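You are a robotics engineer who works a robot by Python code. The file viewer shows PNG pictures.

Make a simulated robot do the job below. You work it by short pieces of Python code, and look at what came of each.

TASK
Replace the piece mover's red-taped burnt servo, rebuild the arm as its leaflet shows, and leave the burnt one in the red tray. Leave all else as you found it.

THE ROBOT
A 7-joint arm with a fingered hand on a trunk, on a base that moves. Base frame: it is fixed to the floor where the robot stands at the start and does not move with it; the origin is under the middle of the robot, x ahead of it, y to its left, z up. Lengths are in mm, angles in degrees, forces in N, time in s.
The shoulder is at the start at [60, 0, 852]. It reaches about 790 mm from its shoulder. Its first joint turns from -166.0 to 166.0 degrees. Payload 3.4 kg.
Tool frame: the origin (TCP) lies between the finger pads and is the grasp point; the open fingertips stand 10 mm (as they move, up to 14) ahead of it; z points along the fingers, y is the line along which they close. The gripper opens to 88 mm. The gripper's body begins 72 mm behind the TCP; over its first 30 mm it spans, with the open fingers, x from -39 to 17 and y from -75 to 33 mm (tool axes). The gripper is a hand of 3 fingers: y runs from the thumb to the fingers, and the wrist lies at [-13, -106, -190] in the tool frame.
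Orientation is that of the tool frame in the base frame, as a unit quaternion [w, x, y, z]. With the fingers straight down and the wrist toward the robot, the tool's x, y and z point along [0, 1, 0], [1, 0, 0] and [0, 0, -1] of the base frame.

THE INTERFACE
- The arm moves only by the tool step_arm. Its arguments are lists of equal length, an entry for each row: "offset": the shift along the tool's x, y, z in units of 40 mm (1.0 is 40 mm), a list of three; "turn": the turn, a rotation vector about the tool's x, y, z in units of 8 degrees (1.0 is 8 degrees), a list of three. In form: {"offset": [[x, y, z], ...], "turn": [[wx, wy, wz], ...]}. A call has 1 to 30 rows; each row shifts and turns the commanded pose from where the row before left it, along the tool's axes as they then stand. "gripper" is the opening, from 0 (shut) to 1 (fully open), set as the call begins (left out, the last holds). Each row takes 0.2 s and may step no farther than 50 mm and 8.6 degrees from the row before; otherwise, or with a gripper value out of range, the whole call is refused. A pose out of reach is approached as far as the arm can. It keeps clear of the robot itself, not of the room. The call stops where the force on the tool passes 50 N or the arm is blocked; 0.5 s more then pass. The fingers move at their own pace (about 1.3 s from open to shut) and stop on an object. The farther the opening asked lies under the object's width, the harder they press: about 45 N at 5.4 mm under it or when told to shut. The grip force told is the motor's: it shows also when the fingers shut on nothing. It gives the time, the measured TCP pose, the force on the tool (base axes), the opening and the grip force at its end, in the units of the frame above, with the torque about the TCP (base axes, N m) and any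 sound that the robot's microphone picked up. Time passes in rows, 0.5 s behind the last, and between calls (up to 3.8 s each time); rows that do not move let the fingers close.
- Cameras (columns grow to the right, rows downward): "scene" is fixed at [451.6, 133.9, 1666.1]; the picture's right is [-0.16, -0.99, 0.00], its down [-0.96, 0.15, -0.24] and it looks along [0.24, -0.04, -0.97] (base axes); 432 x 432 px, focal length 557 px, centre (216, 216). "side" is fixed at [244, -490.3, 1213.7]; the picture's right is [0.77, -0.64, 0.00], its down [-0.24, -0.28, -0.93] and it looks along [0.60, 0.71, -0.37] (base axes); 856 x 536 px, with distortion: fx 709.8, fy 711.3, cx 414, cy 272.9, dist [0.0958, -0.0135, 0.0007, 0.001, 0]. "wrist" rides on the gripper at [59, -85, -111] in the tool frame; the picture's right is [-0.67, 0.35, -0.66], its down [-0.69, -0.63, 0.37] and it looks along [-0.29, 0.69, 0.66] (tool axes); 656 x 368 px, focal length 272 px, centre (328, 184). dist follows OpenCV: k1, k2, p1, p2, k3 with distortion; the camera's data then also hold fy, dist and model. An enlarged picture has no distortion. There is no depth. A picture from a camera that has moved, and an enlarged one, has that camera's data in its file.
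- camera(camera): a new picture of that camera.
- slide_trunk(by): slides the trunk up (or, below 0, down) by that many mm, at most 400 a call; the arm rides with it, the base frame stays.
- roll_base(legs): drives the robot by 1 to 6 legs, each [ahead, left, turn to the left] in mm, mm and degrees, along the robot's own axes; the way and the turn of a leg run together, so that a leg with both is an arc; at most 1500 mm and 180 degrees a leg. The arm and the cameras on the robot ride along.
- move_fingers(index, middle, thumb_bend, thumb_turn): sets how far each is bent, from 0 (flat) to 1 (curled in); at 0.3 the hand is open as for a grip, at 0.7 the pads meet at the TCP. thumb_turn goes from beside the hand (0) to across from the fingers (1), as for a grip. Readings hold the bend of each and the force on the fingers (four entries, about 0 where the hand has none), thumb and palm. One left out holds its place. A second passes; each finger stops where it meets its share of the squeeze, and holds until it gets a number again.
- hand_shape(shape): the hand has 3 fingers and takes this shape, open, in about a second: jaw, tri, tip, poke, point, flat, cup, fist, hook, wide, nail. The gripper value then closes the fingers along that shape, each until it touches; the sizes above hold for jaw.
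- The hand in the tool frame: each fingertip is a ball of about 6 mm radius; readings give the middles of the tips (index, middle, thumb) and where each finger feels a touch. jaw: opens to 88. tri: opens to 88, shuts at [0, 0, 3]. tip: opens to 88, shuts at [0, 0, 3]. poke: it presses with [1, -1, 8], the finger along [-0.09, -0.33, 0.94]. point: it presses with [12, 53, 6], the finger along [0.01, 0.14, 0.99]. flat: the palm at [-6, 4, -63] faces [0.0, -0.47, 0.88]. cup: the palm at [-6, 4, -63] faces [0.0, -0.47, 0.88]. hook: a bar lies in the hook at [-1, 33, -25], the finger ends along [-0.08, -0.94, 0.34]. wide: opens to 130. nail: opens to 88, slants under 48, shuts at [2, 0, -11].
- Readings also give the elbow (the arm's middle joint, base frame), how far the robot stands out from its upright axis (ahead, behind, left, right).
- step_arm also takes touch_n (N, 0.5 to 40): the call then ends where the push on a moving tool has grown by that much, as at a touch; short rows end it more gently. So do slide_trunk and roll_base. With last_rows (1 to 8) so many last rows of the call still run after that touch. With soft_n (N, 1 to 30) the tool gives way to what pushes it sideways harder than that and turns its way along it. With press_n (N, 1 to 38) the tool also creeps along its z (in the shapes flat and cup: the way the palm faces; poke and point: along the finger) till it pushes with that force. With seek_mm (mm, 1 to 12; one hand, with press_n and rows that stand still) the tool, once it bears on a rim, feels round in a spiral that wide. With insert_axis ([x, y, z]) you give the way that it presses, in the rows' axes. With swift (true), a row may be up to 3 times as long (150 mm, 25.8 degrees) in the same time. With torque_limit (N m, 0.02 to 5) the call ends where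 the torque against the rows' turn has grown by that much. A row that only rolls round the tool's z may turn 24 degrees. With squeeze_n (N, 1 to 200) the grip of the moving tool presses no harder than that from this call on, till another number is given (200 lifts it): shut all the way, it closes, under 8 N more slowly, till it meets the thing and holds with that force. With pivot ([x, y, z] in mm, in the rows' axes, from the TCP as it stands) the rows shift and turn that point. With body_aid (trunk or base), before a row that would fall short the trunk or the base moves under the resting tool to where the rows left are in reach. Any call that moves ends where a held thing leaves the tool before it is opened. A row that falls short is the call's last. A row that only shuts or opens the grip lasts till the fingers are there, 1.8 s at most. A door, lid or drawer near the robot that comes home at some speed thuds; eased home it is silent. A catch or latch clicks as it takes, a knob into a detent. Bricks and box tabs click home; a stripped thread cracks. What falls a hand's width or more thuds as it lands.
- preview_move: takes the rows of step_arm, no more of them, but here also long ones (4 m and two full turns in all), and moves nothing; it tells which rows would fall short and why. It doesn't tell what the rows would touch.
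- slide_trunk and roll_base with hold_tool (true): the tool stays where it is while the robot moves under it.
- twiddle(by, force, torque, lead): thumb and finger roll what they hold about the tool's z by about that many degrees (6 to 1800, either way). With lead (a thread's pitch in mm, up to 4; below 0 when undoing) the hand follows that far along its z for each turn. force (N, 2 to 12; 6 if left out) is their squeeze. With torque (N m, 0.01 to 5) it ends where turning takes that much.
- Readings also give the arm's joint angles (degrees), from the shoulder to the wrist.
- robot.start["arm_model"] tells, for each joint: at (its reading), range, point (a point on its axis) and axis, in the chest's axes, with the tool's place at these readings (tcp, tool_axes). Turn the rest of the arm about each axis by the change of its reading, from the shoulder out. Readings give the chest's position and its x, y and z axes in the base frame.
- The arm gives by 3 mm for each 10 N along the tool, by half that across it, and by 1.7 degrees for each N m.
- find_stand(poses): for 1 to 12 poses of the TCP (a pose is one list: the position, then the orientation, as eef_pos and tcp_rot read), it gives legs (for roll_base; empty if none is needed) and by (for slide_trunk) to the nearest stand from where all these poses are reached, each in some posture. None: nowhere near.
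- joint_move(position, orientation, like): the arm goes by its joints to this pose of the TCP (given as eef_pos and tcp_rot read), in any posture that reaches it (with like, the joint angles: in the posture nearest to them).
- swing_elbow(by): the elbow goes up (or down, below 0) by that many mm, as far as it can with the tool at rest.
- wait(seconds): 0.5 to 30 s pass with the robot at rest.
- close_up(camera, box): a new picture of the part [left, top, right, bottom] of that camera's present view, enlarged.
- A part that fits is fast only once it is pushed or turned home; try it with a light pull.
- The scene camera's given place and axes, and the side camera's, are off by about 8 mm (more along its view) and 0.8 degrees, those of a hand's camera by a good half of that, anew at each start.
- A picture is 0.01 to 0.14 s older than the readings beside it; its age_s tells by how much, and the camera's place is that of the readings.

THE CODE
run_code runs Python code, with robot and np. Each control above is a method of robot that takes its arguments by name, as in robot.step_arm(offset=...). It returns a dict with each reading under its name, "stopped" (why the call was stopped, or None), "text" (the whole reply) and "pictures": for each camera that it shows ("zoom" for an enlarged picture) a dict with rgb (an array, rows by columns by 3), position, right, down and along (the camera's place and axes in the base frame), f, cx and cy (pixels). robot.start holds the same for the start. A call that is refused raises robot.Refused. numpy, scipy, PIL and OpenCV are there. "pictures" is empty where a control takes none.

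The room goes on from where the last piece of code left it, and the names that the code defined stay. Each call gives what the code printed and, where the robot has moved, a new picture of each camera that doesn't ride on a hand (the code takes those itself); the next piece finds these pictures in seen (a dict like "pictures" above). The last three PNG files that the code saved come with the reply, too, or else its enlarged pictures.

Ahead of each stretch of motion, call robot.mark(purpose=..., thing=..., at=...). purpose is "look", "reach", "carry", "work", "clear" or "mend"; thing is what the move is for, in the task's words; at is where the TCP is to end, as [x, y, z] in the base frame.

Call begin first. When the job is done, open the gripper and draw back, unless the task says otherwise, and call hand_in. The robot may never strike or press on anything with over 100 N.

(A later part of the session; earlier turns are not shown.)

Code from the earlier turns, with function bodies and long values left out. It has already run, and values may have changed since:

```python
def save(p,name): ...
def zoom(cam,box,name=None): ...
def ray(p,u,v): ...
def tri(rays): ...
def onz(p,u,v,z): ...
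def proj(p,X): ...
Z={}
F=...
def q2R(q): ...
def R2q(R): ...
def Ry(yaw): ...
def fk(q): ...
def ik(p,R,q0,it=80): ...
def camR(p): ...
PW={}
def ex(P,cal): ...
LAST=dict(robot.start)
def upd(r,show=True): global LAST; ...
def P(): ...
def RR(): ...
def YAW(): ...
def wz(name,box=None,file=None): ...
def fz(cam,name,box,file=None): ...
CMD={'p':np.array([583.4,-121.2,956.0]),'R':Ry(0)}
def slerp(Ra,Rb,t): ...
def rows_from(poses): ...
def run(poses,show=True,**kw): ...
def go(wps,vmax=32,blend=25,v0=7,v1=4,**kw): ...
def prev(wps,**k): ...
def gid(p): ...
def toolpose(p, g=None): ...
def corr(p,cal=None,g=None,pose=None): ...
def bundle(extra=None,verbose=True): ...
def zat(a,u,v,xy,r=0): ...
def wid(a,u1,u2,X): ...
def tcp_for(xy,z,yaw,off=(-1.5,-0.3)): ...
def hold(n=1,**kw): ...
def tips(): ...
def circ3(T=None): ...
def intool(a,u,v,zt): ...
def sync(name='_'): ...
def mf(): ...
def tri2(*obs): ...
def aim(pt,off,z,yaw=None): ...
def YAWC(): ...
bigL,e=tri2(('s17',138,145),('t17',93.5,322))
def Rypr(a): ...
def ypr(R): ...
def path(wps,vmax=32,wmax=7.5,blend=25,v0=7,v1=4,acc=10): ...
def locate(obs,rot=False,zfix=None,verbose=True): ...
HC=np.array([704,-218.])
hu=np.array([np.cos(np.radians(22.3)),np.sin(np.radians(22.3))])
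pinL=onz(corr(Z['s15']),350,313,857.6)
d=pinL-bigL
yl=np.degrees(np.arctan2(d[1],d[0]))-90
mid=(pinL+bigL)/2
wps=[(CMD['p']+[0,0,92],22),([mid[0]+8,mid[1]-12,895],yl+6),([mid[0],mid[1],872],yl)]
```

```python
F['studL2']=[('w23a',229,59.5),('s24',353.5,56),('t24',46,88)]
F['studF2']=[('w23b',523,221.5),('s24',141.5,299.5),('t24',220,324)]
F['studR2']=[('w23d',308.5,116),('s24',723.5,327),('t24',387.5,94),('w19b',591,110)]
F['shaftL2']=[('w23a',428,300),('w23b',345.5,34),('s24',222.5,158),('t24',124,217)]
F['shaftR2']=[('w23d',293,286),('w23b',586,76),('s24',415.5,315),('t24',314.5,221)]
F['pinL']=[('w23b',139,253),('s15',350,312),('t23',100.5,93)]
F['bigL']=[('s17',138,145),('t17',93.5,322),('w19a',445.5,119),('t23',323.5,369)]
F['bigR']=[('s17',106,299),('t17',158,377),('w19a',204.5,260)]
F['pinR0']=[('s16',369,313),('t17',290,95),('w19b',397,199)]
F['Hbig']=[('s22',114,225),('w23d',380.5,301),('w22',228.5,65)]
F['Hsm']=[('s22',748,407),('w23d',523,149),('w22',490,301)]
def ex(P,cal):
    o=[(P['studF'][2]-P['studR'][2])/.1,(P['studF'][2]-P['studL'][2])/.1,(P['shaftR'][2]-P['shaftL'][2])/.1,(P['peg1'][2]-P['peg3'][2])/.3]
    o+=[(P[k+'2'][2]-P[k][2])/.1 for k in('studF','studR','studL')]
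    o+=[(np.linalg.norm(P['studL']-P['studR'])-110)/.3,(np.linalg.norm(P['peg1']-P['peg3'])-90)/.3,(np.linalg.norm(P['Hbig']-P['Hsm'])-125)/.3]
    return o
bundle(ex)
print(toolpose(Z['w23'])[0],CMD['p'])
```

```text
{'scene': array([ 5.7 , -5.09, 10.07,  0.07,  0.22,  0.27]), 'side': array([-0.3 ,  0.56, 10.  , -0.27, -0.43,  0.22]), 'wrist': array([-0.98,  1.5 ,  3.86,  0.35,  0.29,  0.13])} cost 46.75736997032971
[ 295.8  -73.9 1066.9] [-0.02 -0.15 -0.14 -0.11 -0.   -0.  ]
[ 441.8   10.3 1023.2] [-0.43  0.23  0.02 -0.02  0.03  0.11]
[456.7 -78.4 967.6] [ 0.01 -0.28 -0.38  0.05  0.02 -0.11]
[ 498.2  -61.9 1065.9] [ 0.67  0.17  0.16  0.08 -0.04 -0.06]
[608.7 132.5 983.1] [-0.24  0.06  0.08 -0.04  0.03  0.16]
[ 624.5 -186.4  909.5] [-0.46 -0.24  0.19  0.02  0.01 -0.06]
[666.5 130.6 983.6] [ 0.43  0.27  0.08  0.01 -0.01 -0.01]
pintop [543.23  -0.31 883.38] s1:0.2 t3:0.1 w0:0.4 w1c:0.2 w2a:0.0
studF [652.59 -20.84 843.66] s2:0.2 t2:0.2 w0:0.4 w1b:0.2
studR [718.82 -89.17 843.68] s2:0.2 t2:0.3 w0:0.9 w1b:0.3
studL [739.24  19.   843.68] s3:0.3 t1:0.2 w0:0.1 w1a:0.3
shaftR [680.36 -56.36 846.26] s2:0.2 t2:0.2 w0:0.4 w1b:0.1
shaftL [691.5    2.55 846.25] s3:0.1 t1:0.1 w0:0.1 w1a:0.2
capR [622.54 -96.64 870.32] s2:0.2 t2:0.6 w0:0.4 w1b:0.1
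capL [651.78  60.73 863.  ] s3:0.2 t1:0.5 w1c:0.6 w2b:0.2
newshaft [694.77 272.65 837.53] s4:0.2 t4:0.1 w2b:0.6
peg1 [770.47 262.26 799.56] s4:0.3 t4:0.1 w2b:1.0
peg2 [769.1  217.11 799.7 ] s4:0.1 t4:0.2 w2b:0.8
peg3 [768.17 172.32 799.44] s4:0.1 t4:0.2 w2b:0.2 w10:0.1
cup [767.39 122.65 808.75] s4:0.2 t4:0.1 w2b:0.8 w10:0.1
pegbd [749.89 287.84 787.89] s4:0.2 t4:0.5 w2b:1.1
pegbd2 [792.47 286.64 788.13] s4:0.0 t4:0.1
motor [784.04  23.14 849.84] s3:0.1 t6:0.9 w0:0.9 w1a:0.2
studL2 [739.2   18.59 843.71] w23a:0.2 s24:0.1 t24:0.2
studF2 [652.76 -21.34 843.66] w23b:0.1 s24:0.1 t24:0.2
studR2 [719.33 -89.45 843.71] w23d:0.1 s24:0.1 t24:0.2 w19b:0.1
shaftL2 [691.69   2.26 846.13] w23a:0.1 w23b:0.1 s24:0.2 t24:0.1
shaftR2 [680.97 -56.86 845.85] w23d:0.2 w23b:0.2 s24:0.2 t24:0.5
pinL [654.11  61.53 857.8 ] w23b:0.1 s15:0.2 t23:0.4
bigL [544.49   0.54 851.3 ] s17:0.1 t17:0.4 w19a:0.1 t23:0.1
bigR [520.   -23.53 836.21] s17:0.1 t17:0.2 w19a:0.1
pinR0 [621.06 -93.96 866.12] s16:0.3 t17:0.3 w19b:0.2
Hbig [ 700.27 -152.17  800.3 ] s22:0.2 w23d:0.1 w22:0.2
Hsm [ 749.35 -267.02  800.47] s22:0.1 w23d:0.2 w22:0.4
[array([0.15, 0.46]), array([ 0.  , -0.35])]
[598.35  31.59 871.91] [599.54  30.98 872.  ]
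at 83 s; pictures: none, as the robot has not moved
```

```python
print(intool('w13',329,268,859.3-863.0),intool('w17',332,261,867.8-870.3),intool('w7a',385,238,869.3-883.4),intool('w3a',392,257,869.4-883.4))
CMD['p']=toolpose(Z['w23'])[0].copy()
pinL,bigL=PW['pinL'],PW['bigL'];d=pinL-bigL;yl=np.degrees(np.arctan2(d[1],d[0]))-90;print(yl,np.linalg.norm(d[:2]))
g=tcp_for((pinL+bigL)/2,849.7,yl,off=(0,-0.3))
go([(g,yl)],vmax=10,v0=5)
r=hold(3,gripper=0.0,squeeze_n=8);tips();print(LAST.get('touch'),mf())
wz('w25',[170,110,420,340],'a.png')
robot.mark(purpose='carry',thing='left blue link to the wooden rest',at=[681,-227,798])
r=run([(g+[0,0,z],Ry(yl)) for z in (1.5,4,8,13,19)],touch_n=4);tips()
fz('side','s25',[295,320,455,440],'b.png')
```

```text
[ 0.   -1.54 -3.7 ] [-0.63  0.58 -2.5 ] [  0.48  -0.54 -14.1 ] [ -1.55  -1.87 -14.  ]
-60.91061981949143 125.44970689517075
t=84.1 p [599.1  30.2 849.7] yaw -60.93 zax [0.5  0.37] F [-0.4, -0.2, 0.4] T [0.0, -0.02, -0.01] w 36.1 ff 0.1 stop: None
t=85.7 p [599.   30.3 849.7] yaw -60.93 zax [0.47 0.48] F [-0.9, 0.6, 0.8] T [-0.01, -0.03, -0.01] w 15.7 ff 7.3 stop: None
tips [[6.9, 13.1, 4.7], [-7.4, 12.8, 3.4], [0.0, -15.8, 2.0]] ff [3.7, 3.5, 0.1, 0.0, 6.9, 0.0]
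[[7.0, 8.3, 4.4], [-6.5, 8.9, 2.8], [-0.4, -11.0, 2.7]] [ 0.02 -0.09  0.23]
t=87.3 p [598.5  30.8 869.1] yaw -60.93 zax [0.58 0.51] F [0.7, 0.3, -1.9] T [0.0, -0.01, 0.0] w 15.5 ff 8.0 stop: None
tips [[6.8, 12.5, 3.0], [-7.7, 12.8, 2.6], [-0.1, -15.9, 2.1]] ff [4.1, 3.5, 0.1, 0.1, 7.7, 0.1]
at 87 s; pictures: scene, side, a.png, b.png
```

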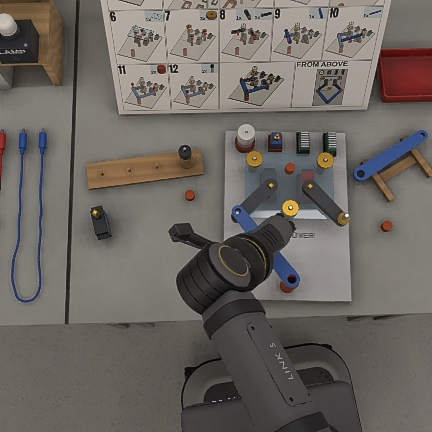

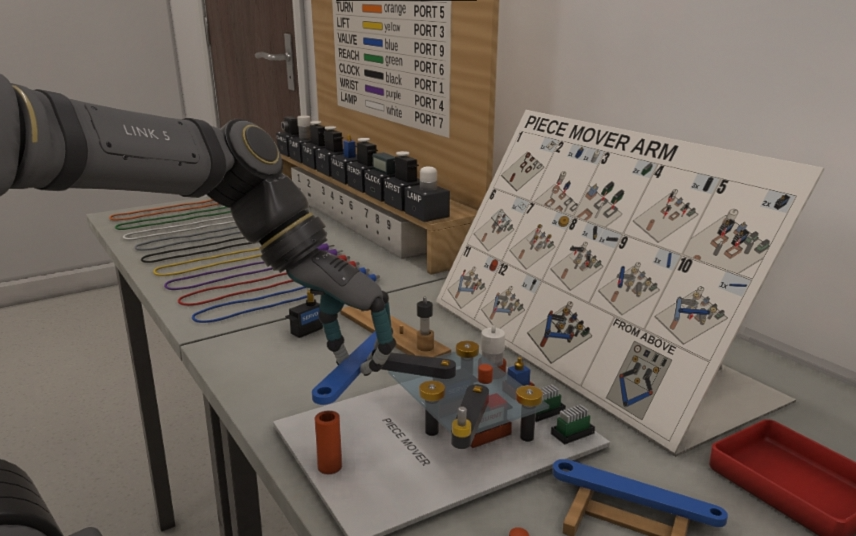

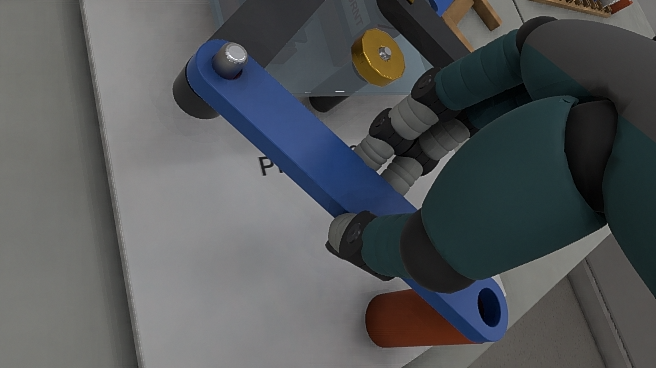

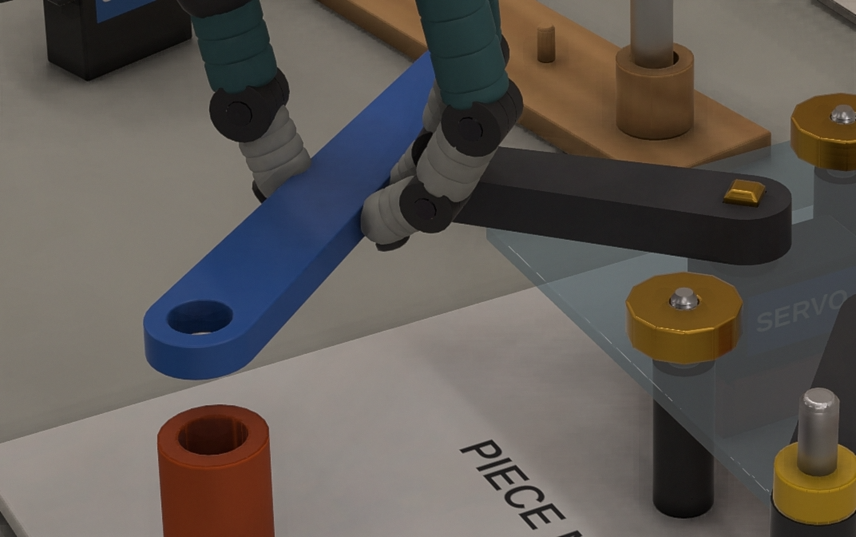

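```python
wz('w26',[170,110,420,340],'a.png')
pl=HC-25.5*hu
wps=[(CMD['p']+[0,0,20],yl),([pl[0]-8,pl[1]+14,888],17),([*pl,806],22.3)]
go(wps,blend=28);tips()
r=run([(np.r_[pl,806-k],Ry(22.3)) for k in (2,4,6,8,10,12)],touch_n=1.5);tips()
t=sync('w27f');print(t);LINKL_PARK=t.copy()
wz('w27',[170,110,420,340],'b.png');fz('side','s27',[520,420,740,536],'c.png')
```

```text
t=91.2 p [ 680.6 -229.   806. ] yaw 22.33 zax [0.22 0.54] F [0.4, 0.8, 0.0] T [0.0, -0.03, -0.01] w 15.5 ff 8.1 stop: None
tips [[6.8, 12.5, 3.0], [-7.7, 12.8, 2.6], [-0.4, -15.1, 2.3]] ff [3.9, 3.6, 0.0, 0.1, 7.5, 0.0]
t=92.7 p [ 680.9 -228.2  800.5] yaw 22.27 zax [0.13 0.6 ] F [0.5, 0.1, 1.4] T [-0.02, 0.0, 0.01] w 15.5 ff 8.3 stop: stopped in row 5: the force on the tool changed by as much as was asked; the commanded pose now lies on the row's line, as far along as the tool got
STOPPED stopped in row 5: the force on the tool changed by as much as was asked; the commanded pose now lies on the row's line, as far along as the tool got
tips [[6.9, 11.9, 3.1], [-7.7, 12.8, 2.6], [0.2, -16.1, 2.1]] ff [4.1, 3.7, 0.1, 0.0, 7.8, 0.0]
[ 680.85 -227.96  799.52]
at 93 s; pictures: scene, side, a.png, b.png, c.png
```

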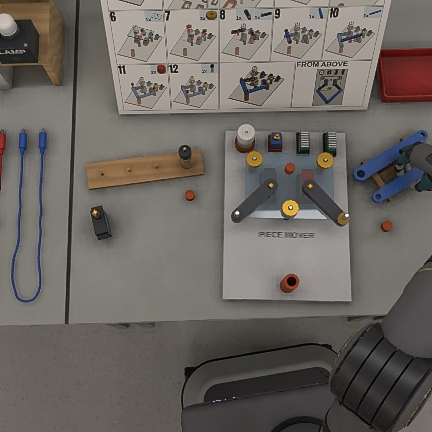

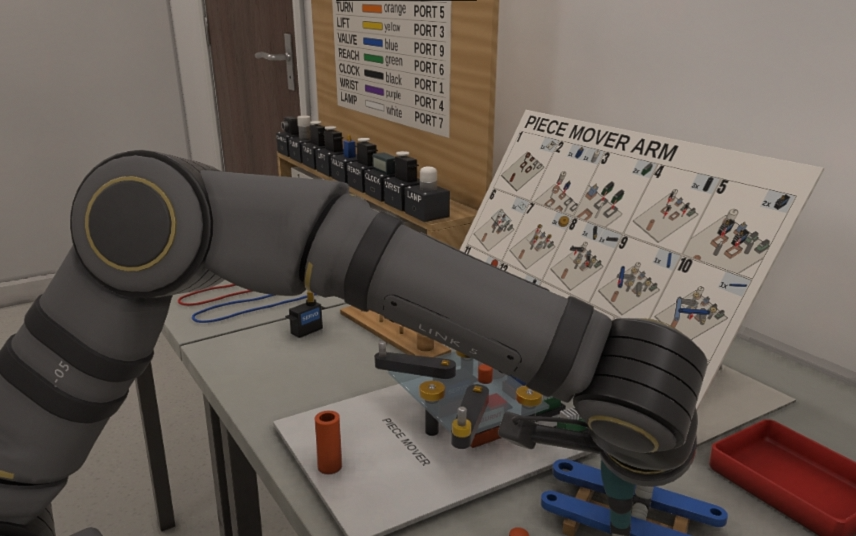

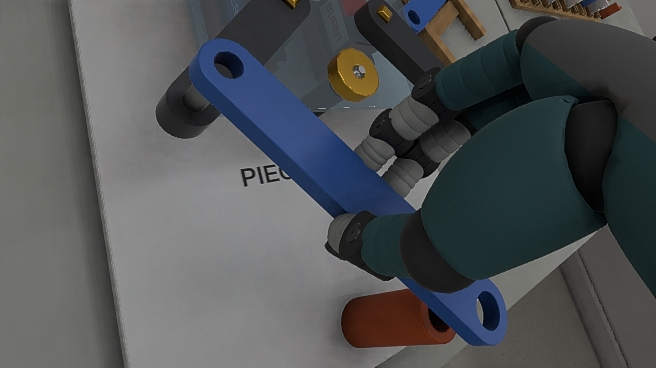

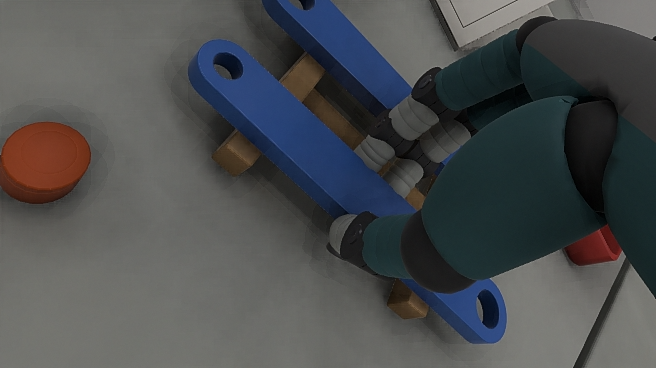

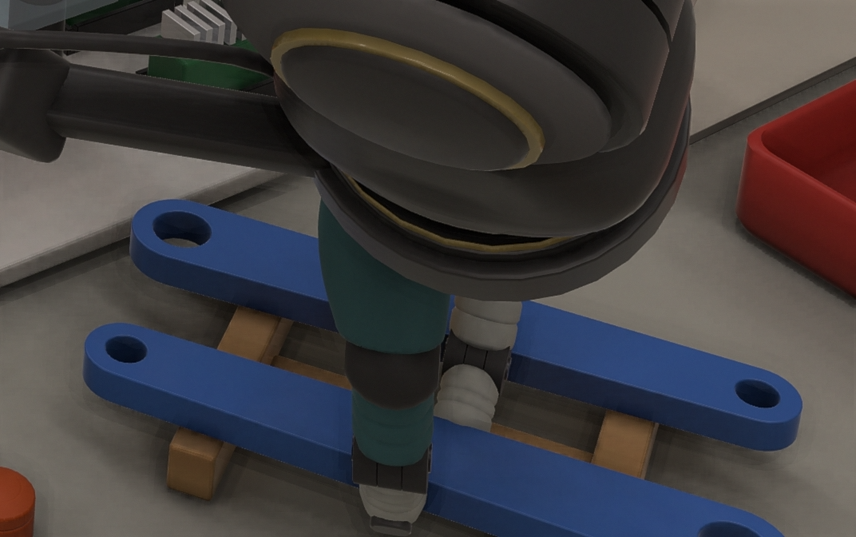

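```python
robot.mark(purpose='clear',thing='left blue link',at=[681,-228,880])
hold(1,gripper=0.36)
fz('scene','t28',[225,170,355,230],'c.png');fz('side','s28',[365,330,505,408])
sL,sR=PW['shaftL2'],PW['shaftR2']
d=PW['pinL']-sL;ycl=np.degrees(np.arctan2(d[1],d[0]))-90;uL=d[:2]/np.linalg.norm(d[:2]);print(ycl,np.linalg.norm(d[:2]))
gcl=tcp_for(sL[:2]+38*uL,841.4,ycl,off=(0,-0.8))
robot.mark(purpose='reach',thing='left black crank',at=[float(x) for x in gcl])
wps=[(CMD['p']+[0,0,92],22.3),([gcl[0],gcl[1]-10,892],ycl),([gcl[0],gcl[1],864],ycl)]
go(wps,blend=22,gripper=0.4);tips()
wz('w28',[190,130,400,320],'a.png');print(toolpose(Z['w28'])[0],CMD['p']);fz('side','s28b',[365,300,505,408],'b.png')
```

```text
t=94.0 p [ 680.9 -228.2  800.2] yaw 22.27 zax [0.13 0.6 ] F [0.0, 0.4, 0.3] T [0.03, -0.01, -0.01] w 28.7 ff 0.0 stop: None
32.37844571348204 70.18182584528303
t=97.5 p [671.1  35.5 862.2] yaw 32.51 zax [ 0.45 -0.38] F [-0.6, -0.1, -0.3] T [-0.02, -0.02, 0.0] w 32.8 ff 0.0 stop: None
tips [[7.4, 22.5, 3.9], [-6.9, 22.9, 4.1], [-1.5, -24.0, 2.4]] ff [0.1, 0.1, 0.0, 0.0, 0.0, 0.0]
[671.32  35.3  862.33] [672.02  34.78 864.  ]
at 97 s; pictures: scene, side, c.png, a.png, b.png
```

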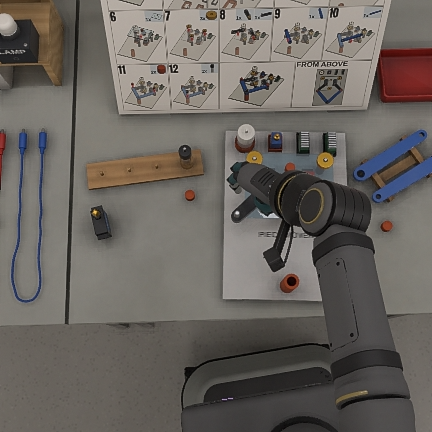

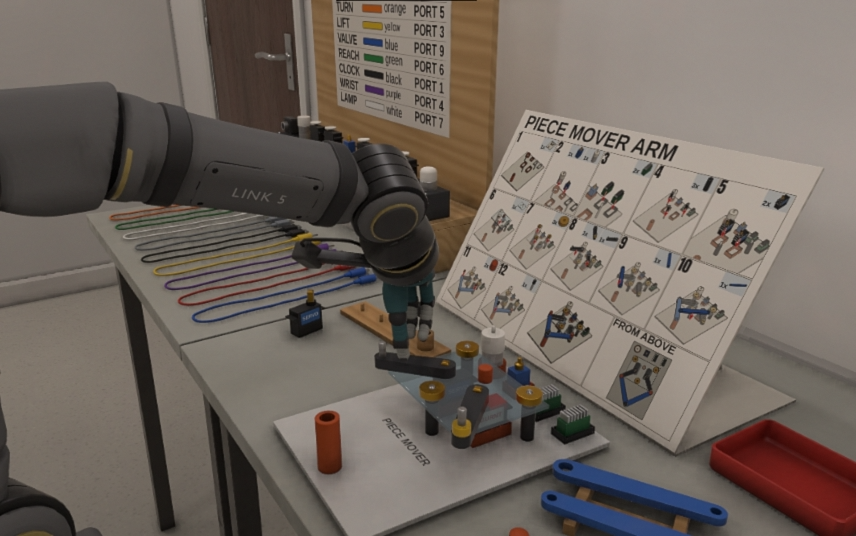

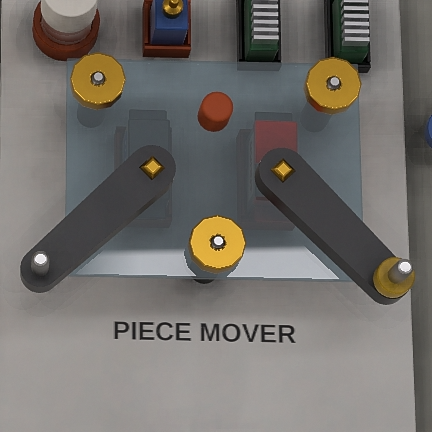

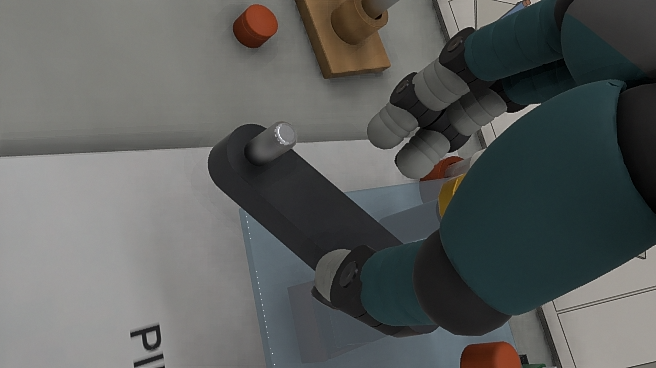

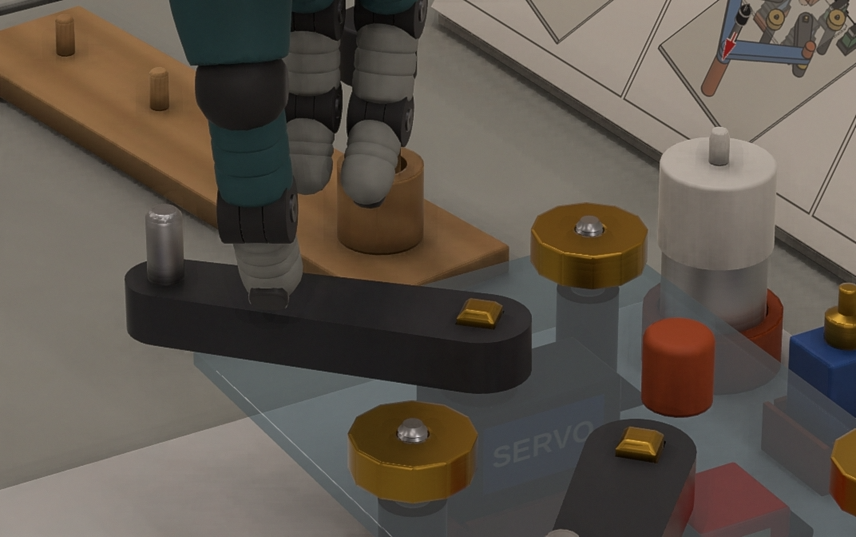

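```python
pL,e=tri2(('s28b',164,210),('t28',40,259));print(pL,e)
t=locate([('w28',283,133,pL)])
c=corr(Z['s28b']);print('tip check',proj(c,t+RR()@np.array(LAST['fingertips'][1])),proj(c,t+RR()@np.array(LAST['fingertips'][0])))
CMD['p']=t.copy();CMD['R']=toolpose(Z['w28'])[1]
d=pL-sL;ycl=np.degrees(np.arctan2(d[1],d[0]))-90;uL=d[:2]/np.linalg.norm(d[:2]);print(ycl)
gcl=tcp_for(sL[:2]+38*uL,841.4,ycl,off=(0,-0.8))
go([(gcl,ycl)],vmax=10,v0=5)
r=hold(3,gripper=0.0,squeeze_n=8);tips();print(LAST.get('touch'),mf())
wz('w29',[190,130,400,320],'a.png');print(toolpose(Z['w29'])[0])
robot.mark(purpose='carry',thing='left black crank to the table',at=[535,-178,792])
r=run([(gcl+[0,0,z],Ry(ycl)) for z in (1.5,4,8,13,18,22)],touch_n=4);tips()
wz('w30',[190,130,400,320],'b.png');fz('side','s30',[365,300,505,408],'c.png')
```

```text
[654.02  61.45 857.9 ] [0.008119276131846142, 0.008119276131773672]
located [672.51  34.87 862.6 ] corr [ 1.19 -0.43  0.28  0.    0.   -0.  ] res [ 0.09 -0.01]
tip check [372.69 182.21] [309.4  173.97]
32.48031417322183
t=98.9 p [672.   36.4 842. ] yaw 32.51 zax [0.06 0.1 ] F [0.3, -0.1, 0.4] T [0.01, -0.01, -0.03] w 32.8 ff 0.1 stop: None
t=100.5 p [672.   36.5 842. ] yaw 32.51 zax [0.06 0.1 ] F [0.3, -0.1, 0.3] T [-0.01, 0.01, 0.02] w 13.3 ff 7.9 stop: None
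tips [[6.8, 12.0, 3.1], [-8.3, 12.2, 3.6], [-0.1, -13.9, 2.1]] ff [3.6, 4.0, 0.0, 0.0, 7.4, 0.0]
[[6.9, 7.5, 3.0], [-7.9, 7.8, 4.1], [-0.1, -10.4, 1.2]] [0.02 0.17 0.07]
[672.16  35.6  841.61]
t=102.2 p [672.   35.6 864.3] yaw 32.51 zax [0.21 0.15] F [0.3, -0.2, -0.3] T [0.02, -0.01, 0.0] w 13.4 ff 7.8 stop: None
tips [[6.8, 12.0, 3.1], [-7.5, 11.0, 3.5], [-0.1, -13.9, 2.1]] ff [3.4, 4.4, 0.0, 0.0, 7.8, 0.0]
at 102 s; pictures: scene, side, a.png, b.png, c.png
```

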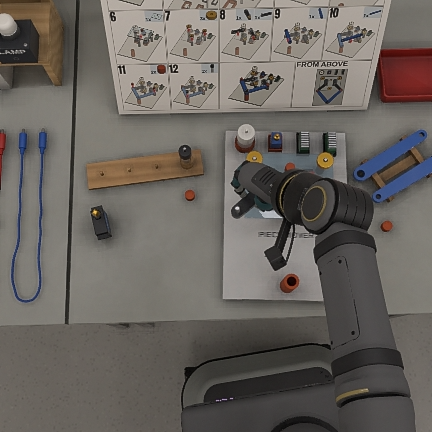

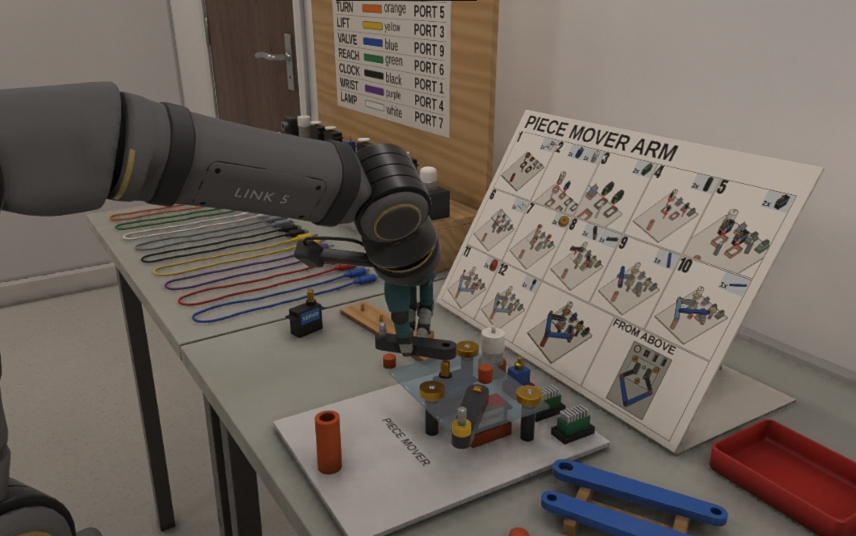

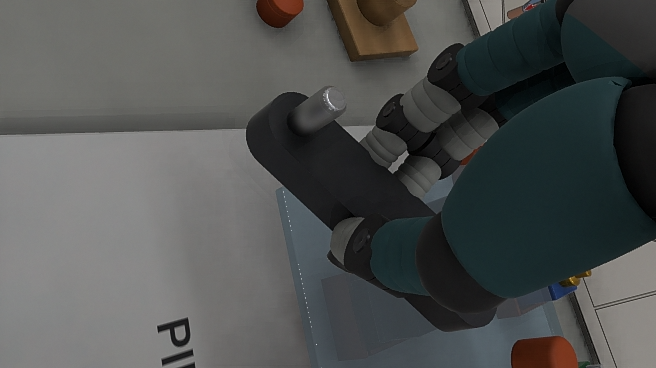

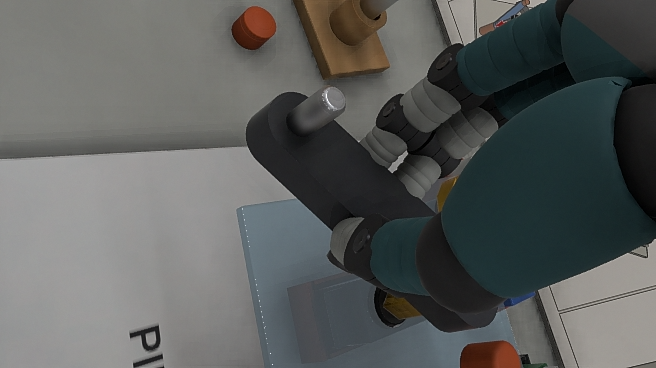

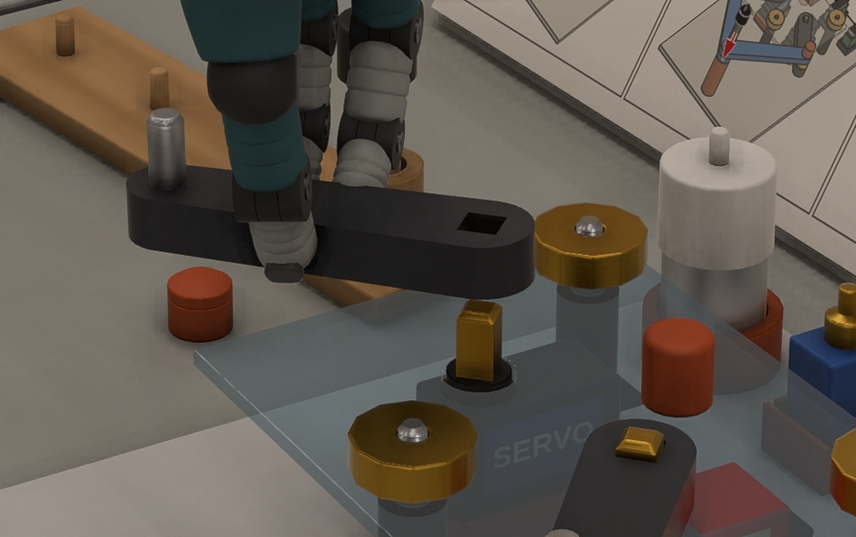

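```python
pk=np.array([535,-178.])
wps=[(CMD['p']+[0,0,26],ycl),([pk[0]+6,pk[1]+10,888],ycl),([*pk,799],ycl)]
prev(wps)
go(wps,blend=28);tips()
r=run([(np.r_[pk,799-k],Ry(ycl)) for k in (2,4,6,8,10,12)],touch_n=1.5);tips()
t=sync('w31f');print(t);CRL_PARK=t.copy()
wz('w31',[190,130,400,320],'a.png')
robot.mark(purpose='clear',thing='left black crank',at=[535,-178,885])
hold(1,gripper=0.4)
wz('w31b',[190,130,400,320],'b.png')
```

```text
every row is in reach
fingertips at the last pose, as now bent (base frame): [[540.0, -165.0, 795.0], [547.0, -177.0, 795.0], [522.0, -185.0, 796.0]]
t=105.7 p [ 534.2 -177.4  799.1] yaw 32.61 zax [-0.05  0.16] F [0.2, -0.3, -0.3] T [0.0, 0.0, 0.02] w 13.0 ff 7.9 stop: None
tips [[7.9, 10.8, 3.5], [-6.9, 11.4, 3.3], [0.2, -14.8, 1.9]] ff [3.7, 4.0, 0.0, 0.0, 7.8, 0.1]
t=107.4 p [ 533.5 -177.2  792.2] yaw 32.51 zax [0.11 0.2 ] F [0.4, -0.7, 1.4] T [0.0, 0.03, 0.01] w 13.3 ff 7.9 stop: stopped in row 6: the force on the tool changed by as much as was asked; the commanded pose now lies on the row's line, as far along as the tool got
STOPPED stopped in row 6: the force on the tool changed by as much as was asked; the commanded pose now lies on the row's line, as far along as the tool got
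tips [[7.9, 10.8, 3.5], [-7.3, 10.8, 3.1], [0.2, -14.8, 1.9]] ff [4.4, 3.8, 0.0, 0.0, 8.0, 0.0]
[ 533.79 -177.48  791.39]
t=108.8 p [ 533.3 -177.2  791.9] yaw 32.51 zax [0.06 0.1 ] F [1.0, 0.1, 0.1] T [-0.02, 0.0, 0.02] w 34.4 ff 0.0 stop: None
at 109 s; pictures: scene, side, a.png, b.png
```

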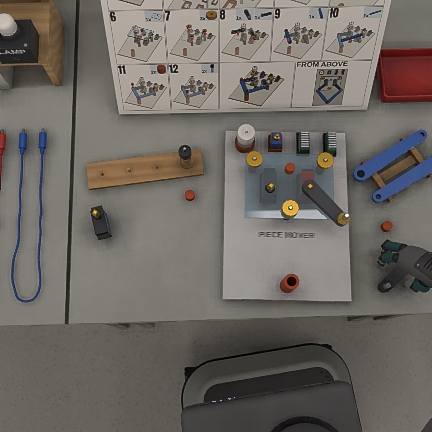

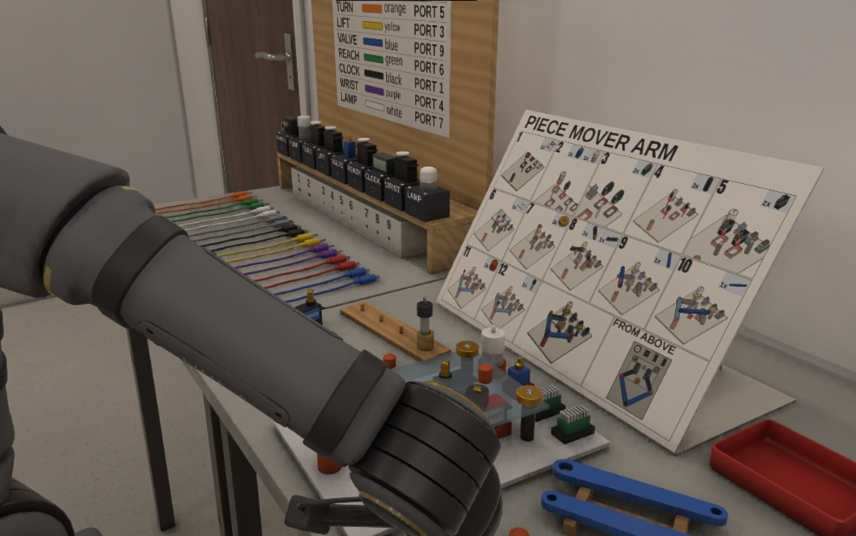

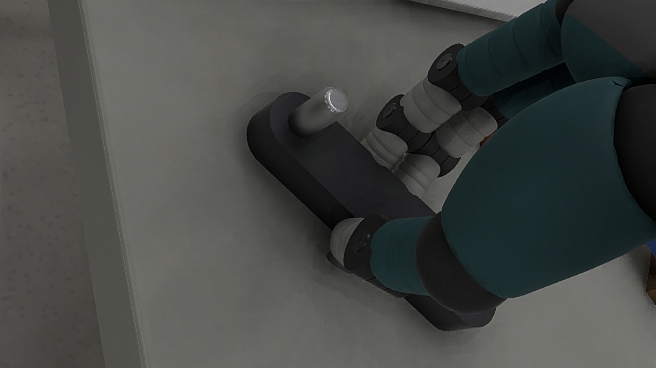

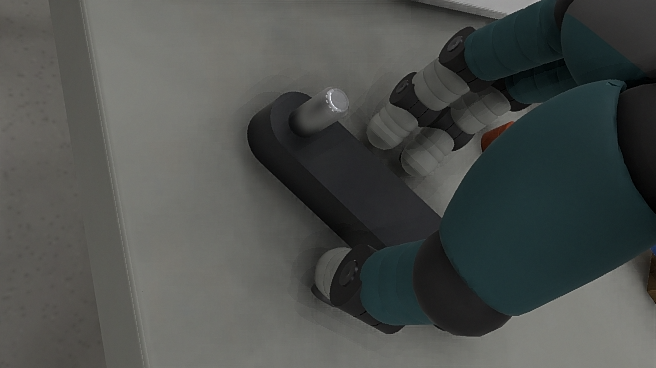

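```python
pR,e=tri2(('s25',819,397),('t28',404,268));print(pR,e)
d=pR-sR;ycr=np.degrees(np.arctan2(d[1],d[0]))+90;uR=d[:2]/np.linalg.norm(d[:2]);print(ycr,np.linalg.norm(d[:2]))
gcr=tcp_for(sR[:2]+39*uR,841.4,ycr,off=(0,-0.8))
robot.mark(purpose='reach',thing='right black crank',at=[float(x) for x in gcr])
wps=[(CMD['p']+[0,0,100],25),([gcr[0]-4,gcr[1]-4,895],ycr+3),([gcr[0],gcr[1],864],ycr)]
prev(wps)
go(wps,blend=22,gripper=0.4);tips();print(LAST['joint angles'])
wz('w32',[190,130,400,320],'a.png');print(toolpose(Z['w32'])[0],CMD['p']);fz('side','s32',[420,340,560,450],'b.png')
```

```text
[622.39 -95.94 865.69] [0.1278045231960678, 0.12780452319603733]
-56.29088580727239 70.42409402236622
every row is in reach
fingertips at the last pose, as now bent (base frame): [[668.0, -94.0, 860.0], [656.0, -104.0, 860.0], [636.0, -59.0, 860.0]]
t=112.8 p [649.4 -79.3 863.9] yaw -56.03 zax [-0.25  0.04] F [0.1, -0.4, -0.2] T [-0.03, 0.02, -0.02] w 34.6 ff 0.0 stop: None
tips [[7.7, 22.7, 3.3], [-6.7, 23.6, 3.1], [-0.5, -24.1, 2.6]] ff [0.0, 0.0, 0.1, 0.1, 0.0, 0.1]
[22.8, -5.5, 19.9, 112.7, -34.1, 54.1, 69.3]
[649.54 -79.4  863.63] [648.97 -79.17 864.  ]
at 113 s; pictures: scene, side, a.png, b.png
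```

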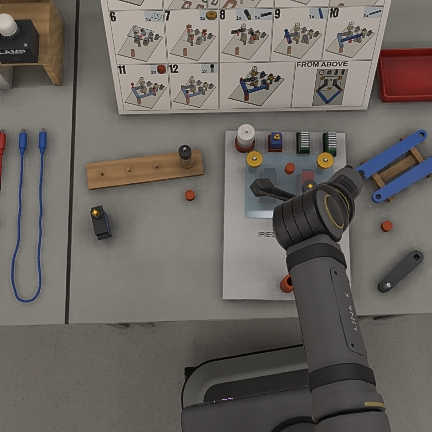

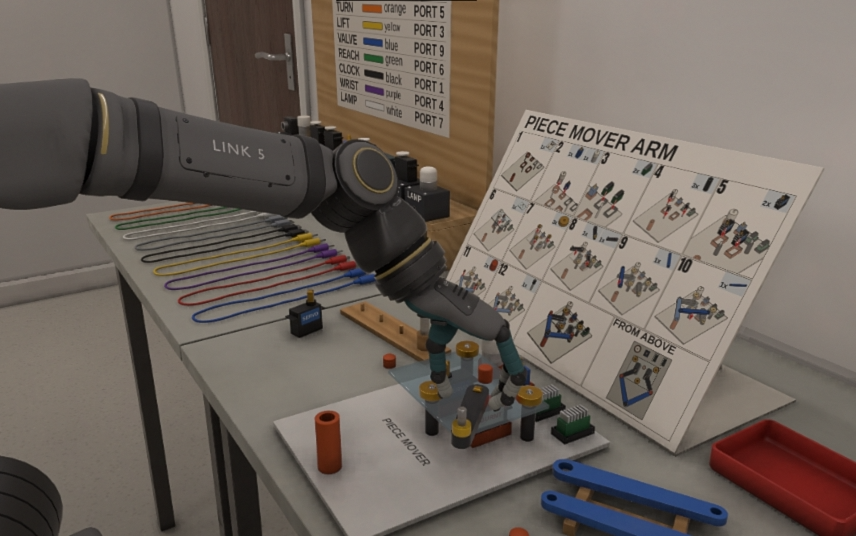

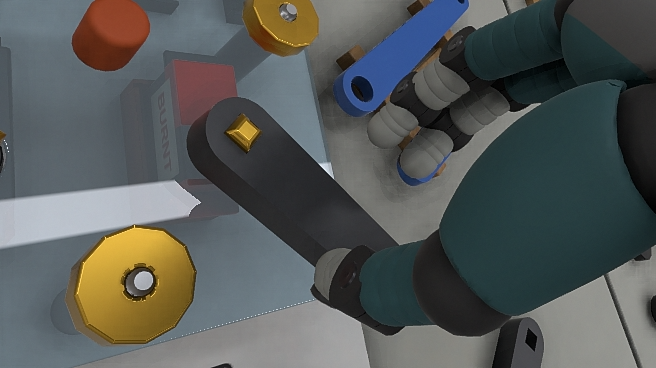

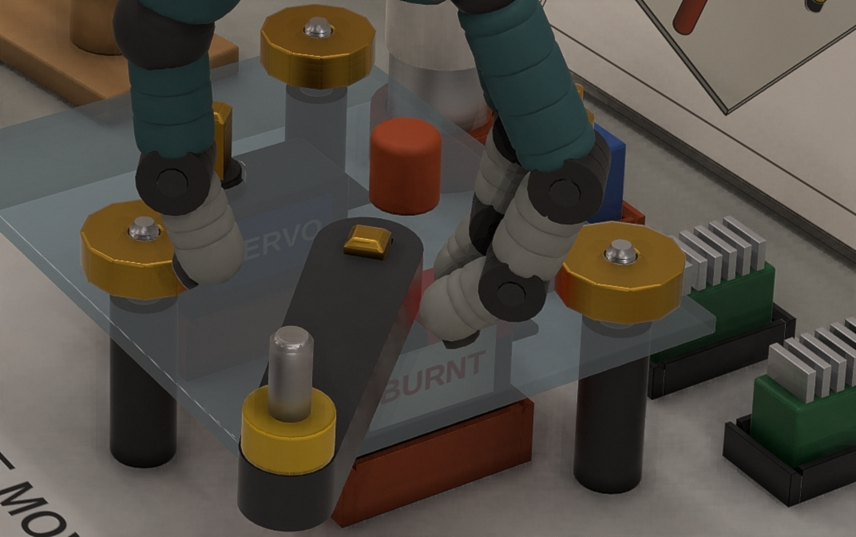

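```python
t=locate([('w32',243.5,132,sR),('w32',143,280,PW['studF2']),('w32',291,9,PW['studR2'])],rot=True)
CMD['p']=t.copy();CMD['R']=toolpose(Z['w32'])[1]
go([(gcr,ycr)],vmax=10,v0=5)
r=hold(3,gripper=0.0,squeeze_n=8);tips();print(LAST.get('touch'),mf())
wz('w33',[190,130,400,320],'a.png');print(toolpose(Z['w33'])[0])
robot.mark(purpose='carry',thing='right black crank to the table',at=[572,-282,792])
r=run([(gcr+[0,0,z],Ry(ycr)) for z in (1.5,4,8,13,18,22)],touch_n=4);tips()
wz('w34',[190,130,400,320],'b.png');fz('side','s34',[420,340,560,450],'c.png')
```

```text
located [649.1  -78.26 863.23] corr [-0.43  1.13 -0.39  0.04  0.06  0.  ] res [ 0.53 -0.37 -0.24  0.11 -0.35  0.31]
t=113.9 p [649.3 -80.4 842.2] yaw -56.54 zax [ 0.25 -0.04] F [0.9, 0.5, 0.2] T [-0.03, 0.02, -0.03] w 34.6 ff 0.0 stop: None
t=115.7 p [649.4 -80.4 842. ] yaw -56.54 zax [ 0.25 -0.04] F [-0.6, 0.3, -0.6] T [0.01, 0.01, 0.0] w 13.1 ff 8.1 stop: None
tips [[7.2, 10.5, 3.4], [-7.8, 11.9, 3.4], [0.0, -14.2, 1.8]] ff [4.1, 3.1, 0.1, 0.1, 7.2, 0.0]
[[7.7, 7.8, 4.5], [-6.8, 8.3, 2.7], [0.7, -10.4, 2.9]] [-0.24 -0.34  0.27]
[649.37 -80.9  841.57]
t=117.5 p [648.6 -81.5 863.6] yaw -56.54 zax [ 0.36 -0.01] F [-0.2, 0.0, -0.5] T [0.0, 0.01, -0.03] w 13.1 ff 7.7 stop: None
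tips [[7.2, 10.5, 3.4], [-7.8, 11.9, 3.4], [0.0, -14.2, 1.8]] ff [4.0, 3.1, 0.0, 0.0, 7.2, 0.0]
at 117 s; pictures: scene, side, a.png, b.png, c.png
```

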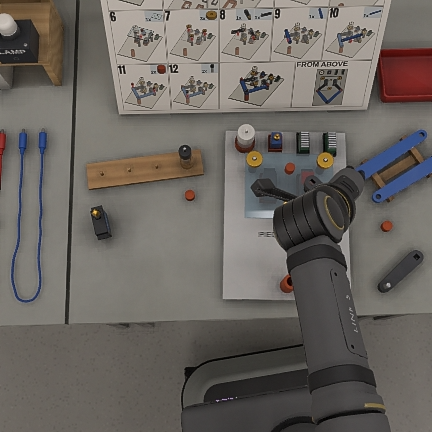

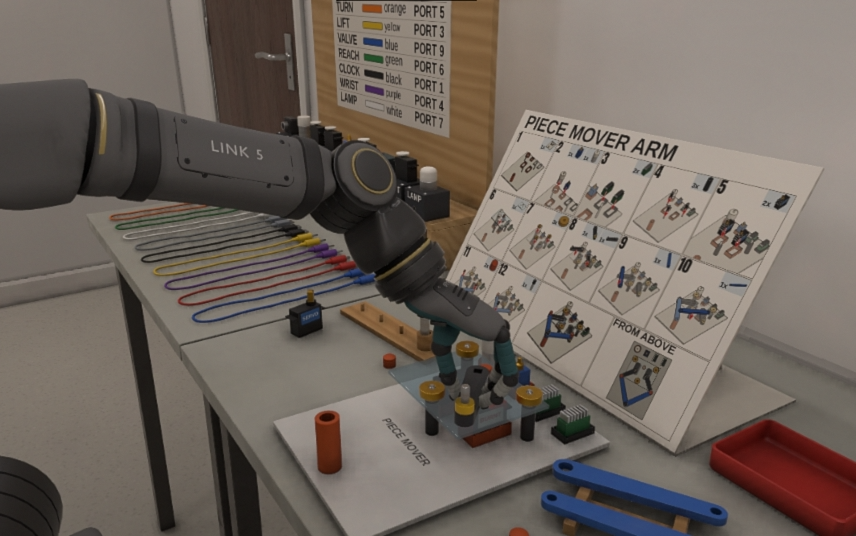

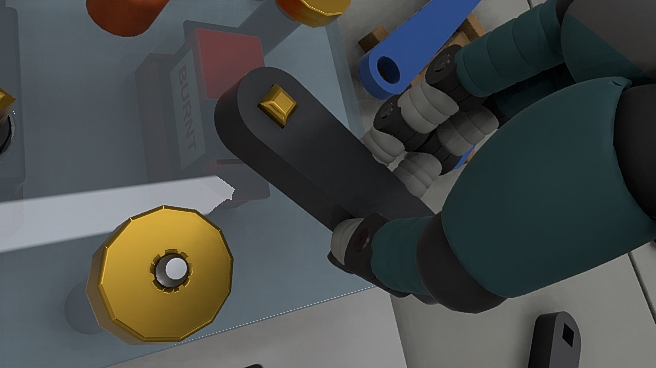

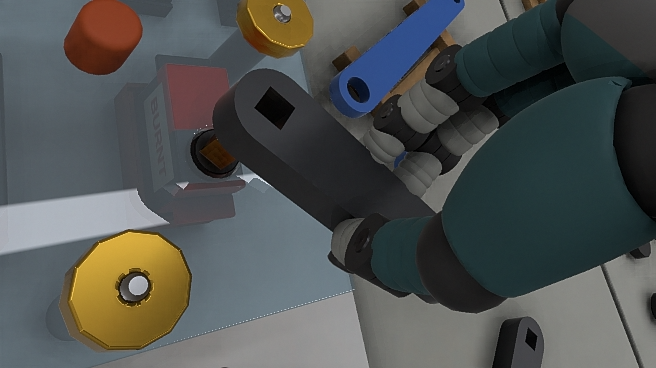

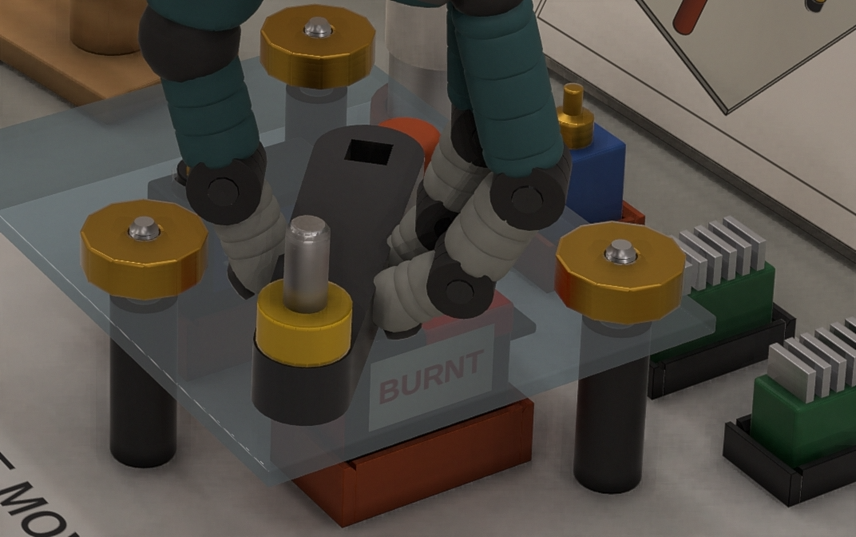

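```python
pk=np.array([572,-282.])
wps=[(CMD['p']+[0,-4,10],ycr),([pk[0]+5,pk[1]+12,868],ycr),([*pk,799],ycr)]
prev(wps)
go(wps,blend=28);tips()
r=run([(np.r_[pk,799-k],Ry(ycr)) for k in (2,4,6,8,10,12)],touch_n=1.5);tips()
t=sync('w35f');print(t);CRR_PARK=t.copy()
robot.mark(purpose='clear',thing='right black crank',at=[572,-282,870])
hold(1,gripper=0.4)
wz('w35',[190,130,400,320],'a.png')
fz('scene','t35',[240,145,340,225],'b.png')
nF=PW['studF2']
robot.mark(purpose='reach',thing='front thumb nut',at=[float(nF[0]),float(nF[1]),840])
wps=[(CMD['p']+[0,0,85],ycr),([nF[0]-4,nF[1]-15,885],-14),([nF[0],nF[1],872],-11)]
go(wps,blend=25)
r=upd(robot.hand_shape(shape='tip'));tips()
wz('w36',[190,130,400,320],'c.png');print(toolpose(Z['w36'])[0],CMD['p'])
```

```text
every row is in reach
fingertips at the last pose, as now bent (base frame): [[584.0, -288.0, 795.0], [573.0, -296.0, 796.0], [564.0, -271.0, 797.0]]
t=120.8 p [ 571.4 -282.6  798.5] yaw -56.65 zax [ 0.36 -0.01] F [0.3, 0.0, -1.5] T [-0.01, 0.0, 0.01] w 12.5 ff 8.1 stop: None
tips [[7.7, 11.1, 4.4], [-7.8, 11.9, 3.4], [0.0, -13.9, 2.9]] ff [4.5, 2.9, 0.1, 0.1, 7.6, 0.0]
t=122.6 p [ 572.1 -281.9  790.2] yaw -56.65 zax [ 0.4  -0.12] F [0.2, -0.4, 1.2] T [-0.01, -0.02, -0.02] w 12.6 ff 7.5 stop: stopped in row 6: the force on the tool changed by as much as was asked; the commanded pose now lies on the row's line, as far along as the tool got
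STOPPED stopped in row 6: the force on the tool changed by as much as was asked; the commanded pose now lies on the row's line, as far along as the tool got
tips [[7.7, 11.1, 4.4], [-7.8, 11.9, 3.4], [0.2, -14.9, 2.9]] ff [5.0, 3.3, 0.1, 0.0, 8.1, 0.0]
[ 572.15 -281.59  790.57]
t=124.1 p [ 571.7 -281.8  790. ] yaw -56.65 zax [ 0.36 -0.01] F [0.2, -0.5, -0.5] T [0.01, 0.01, -0.01] w 35.5 ff 0.0 stop: None
t=127.5 p [652.1 -21.6 870.4] yaw -10.71 zax [ 0.06 -0.25] F [-0.7, -1.0, -0.5] T [0.0, 0.01, 0.01] w 35.7 ff 0.0 stop: None
t=128.4 p [652.  -21.9 870.5] yaw -10.87 zax [ 0.06 -0.25] F [-0.3, 0.5, -0.6] T [0.01, 0.01, 0.03] w 82.9 ff 0.1 stop: None
tips [[1.2, 49.2, 3.0], [-8.3, -2.8, -37.7], [-0.6, -48.8, 1.7]] ff [0.0, 0.1, 0.0, 0.0, 0.1, 0.1]
[652.44 -22.09 870.61] [652.76 -21.34 872.  ]
at 128 s; pictures: scene, side, a.png, b.png, c.png
```

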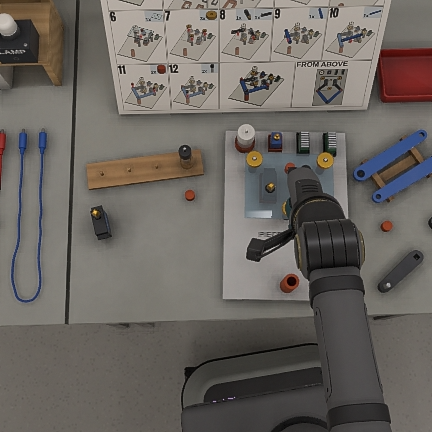

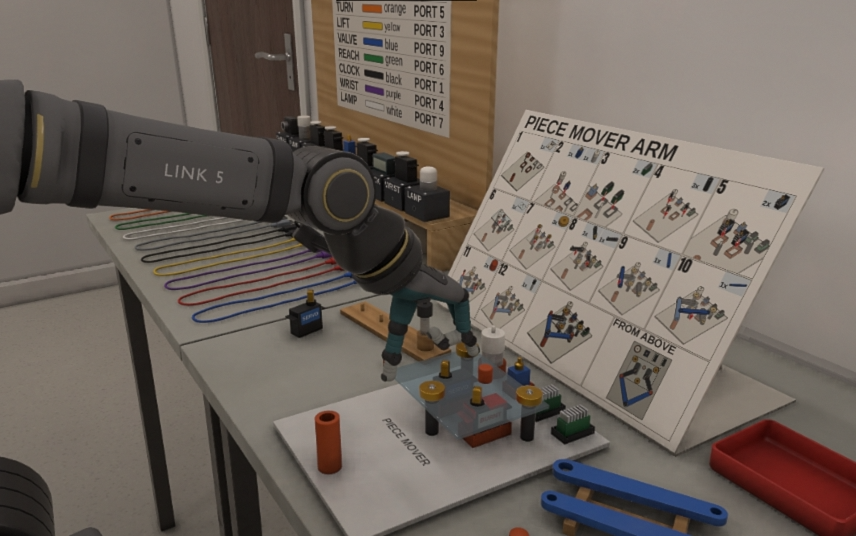

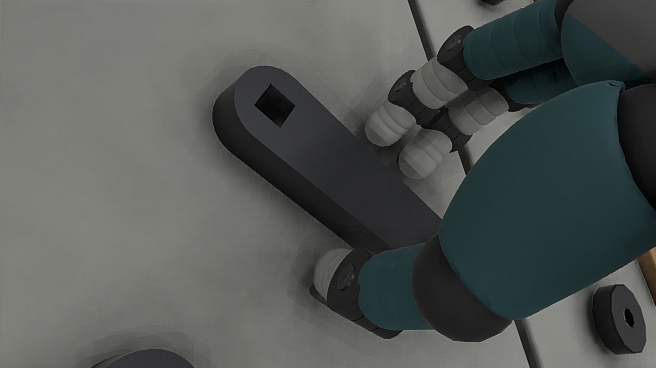

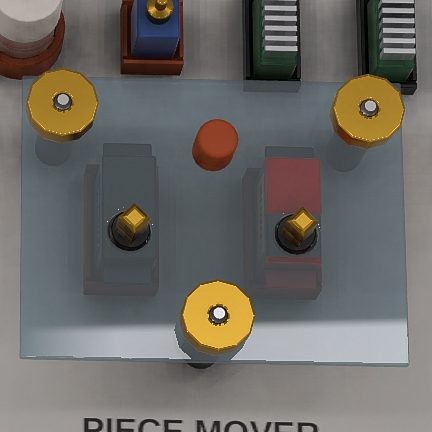

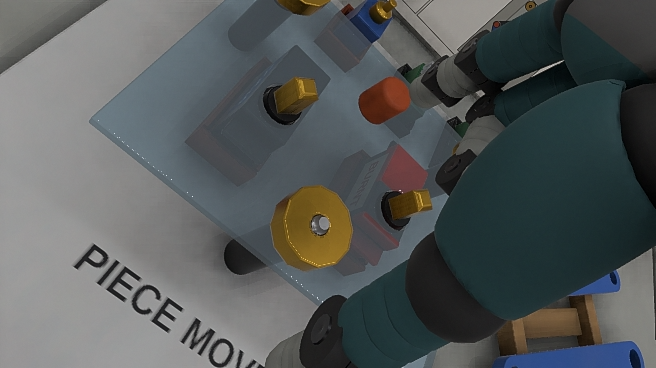

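```python
t=locate([('w36',325,223,PW['studF2']),('w36',309,91,sL)],rot=True)
fz('side','s36',[405,372,465,410],'a.png');fz('side','s36b',[495,378,560,419],'b.png');wz('w36b',[265,205,375,285],'c.png')
```

```text
located [651.81 -20.18 871.55] corr [-0.63  1.9   0.94  0.04 -0.04  0.03] res [ 0.1   0.71 -0.08 -0.83]
at 128 s; pictures: a.png, b.png, c.png
```

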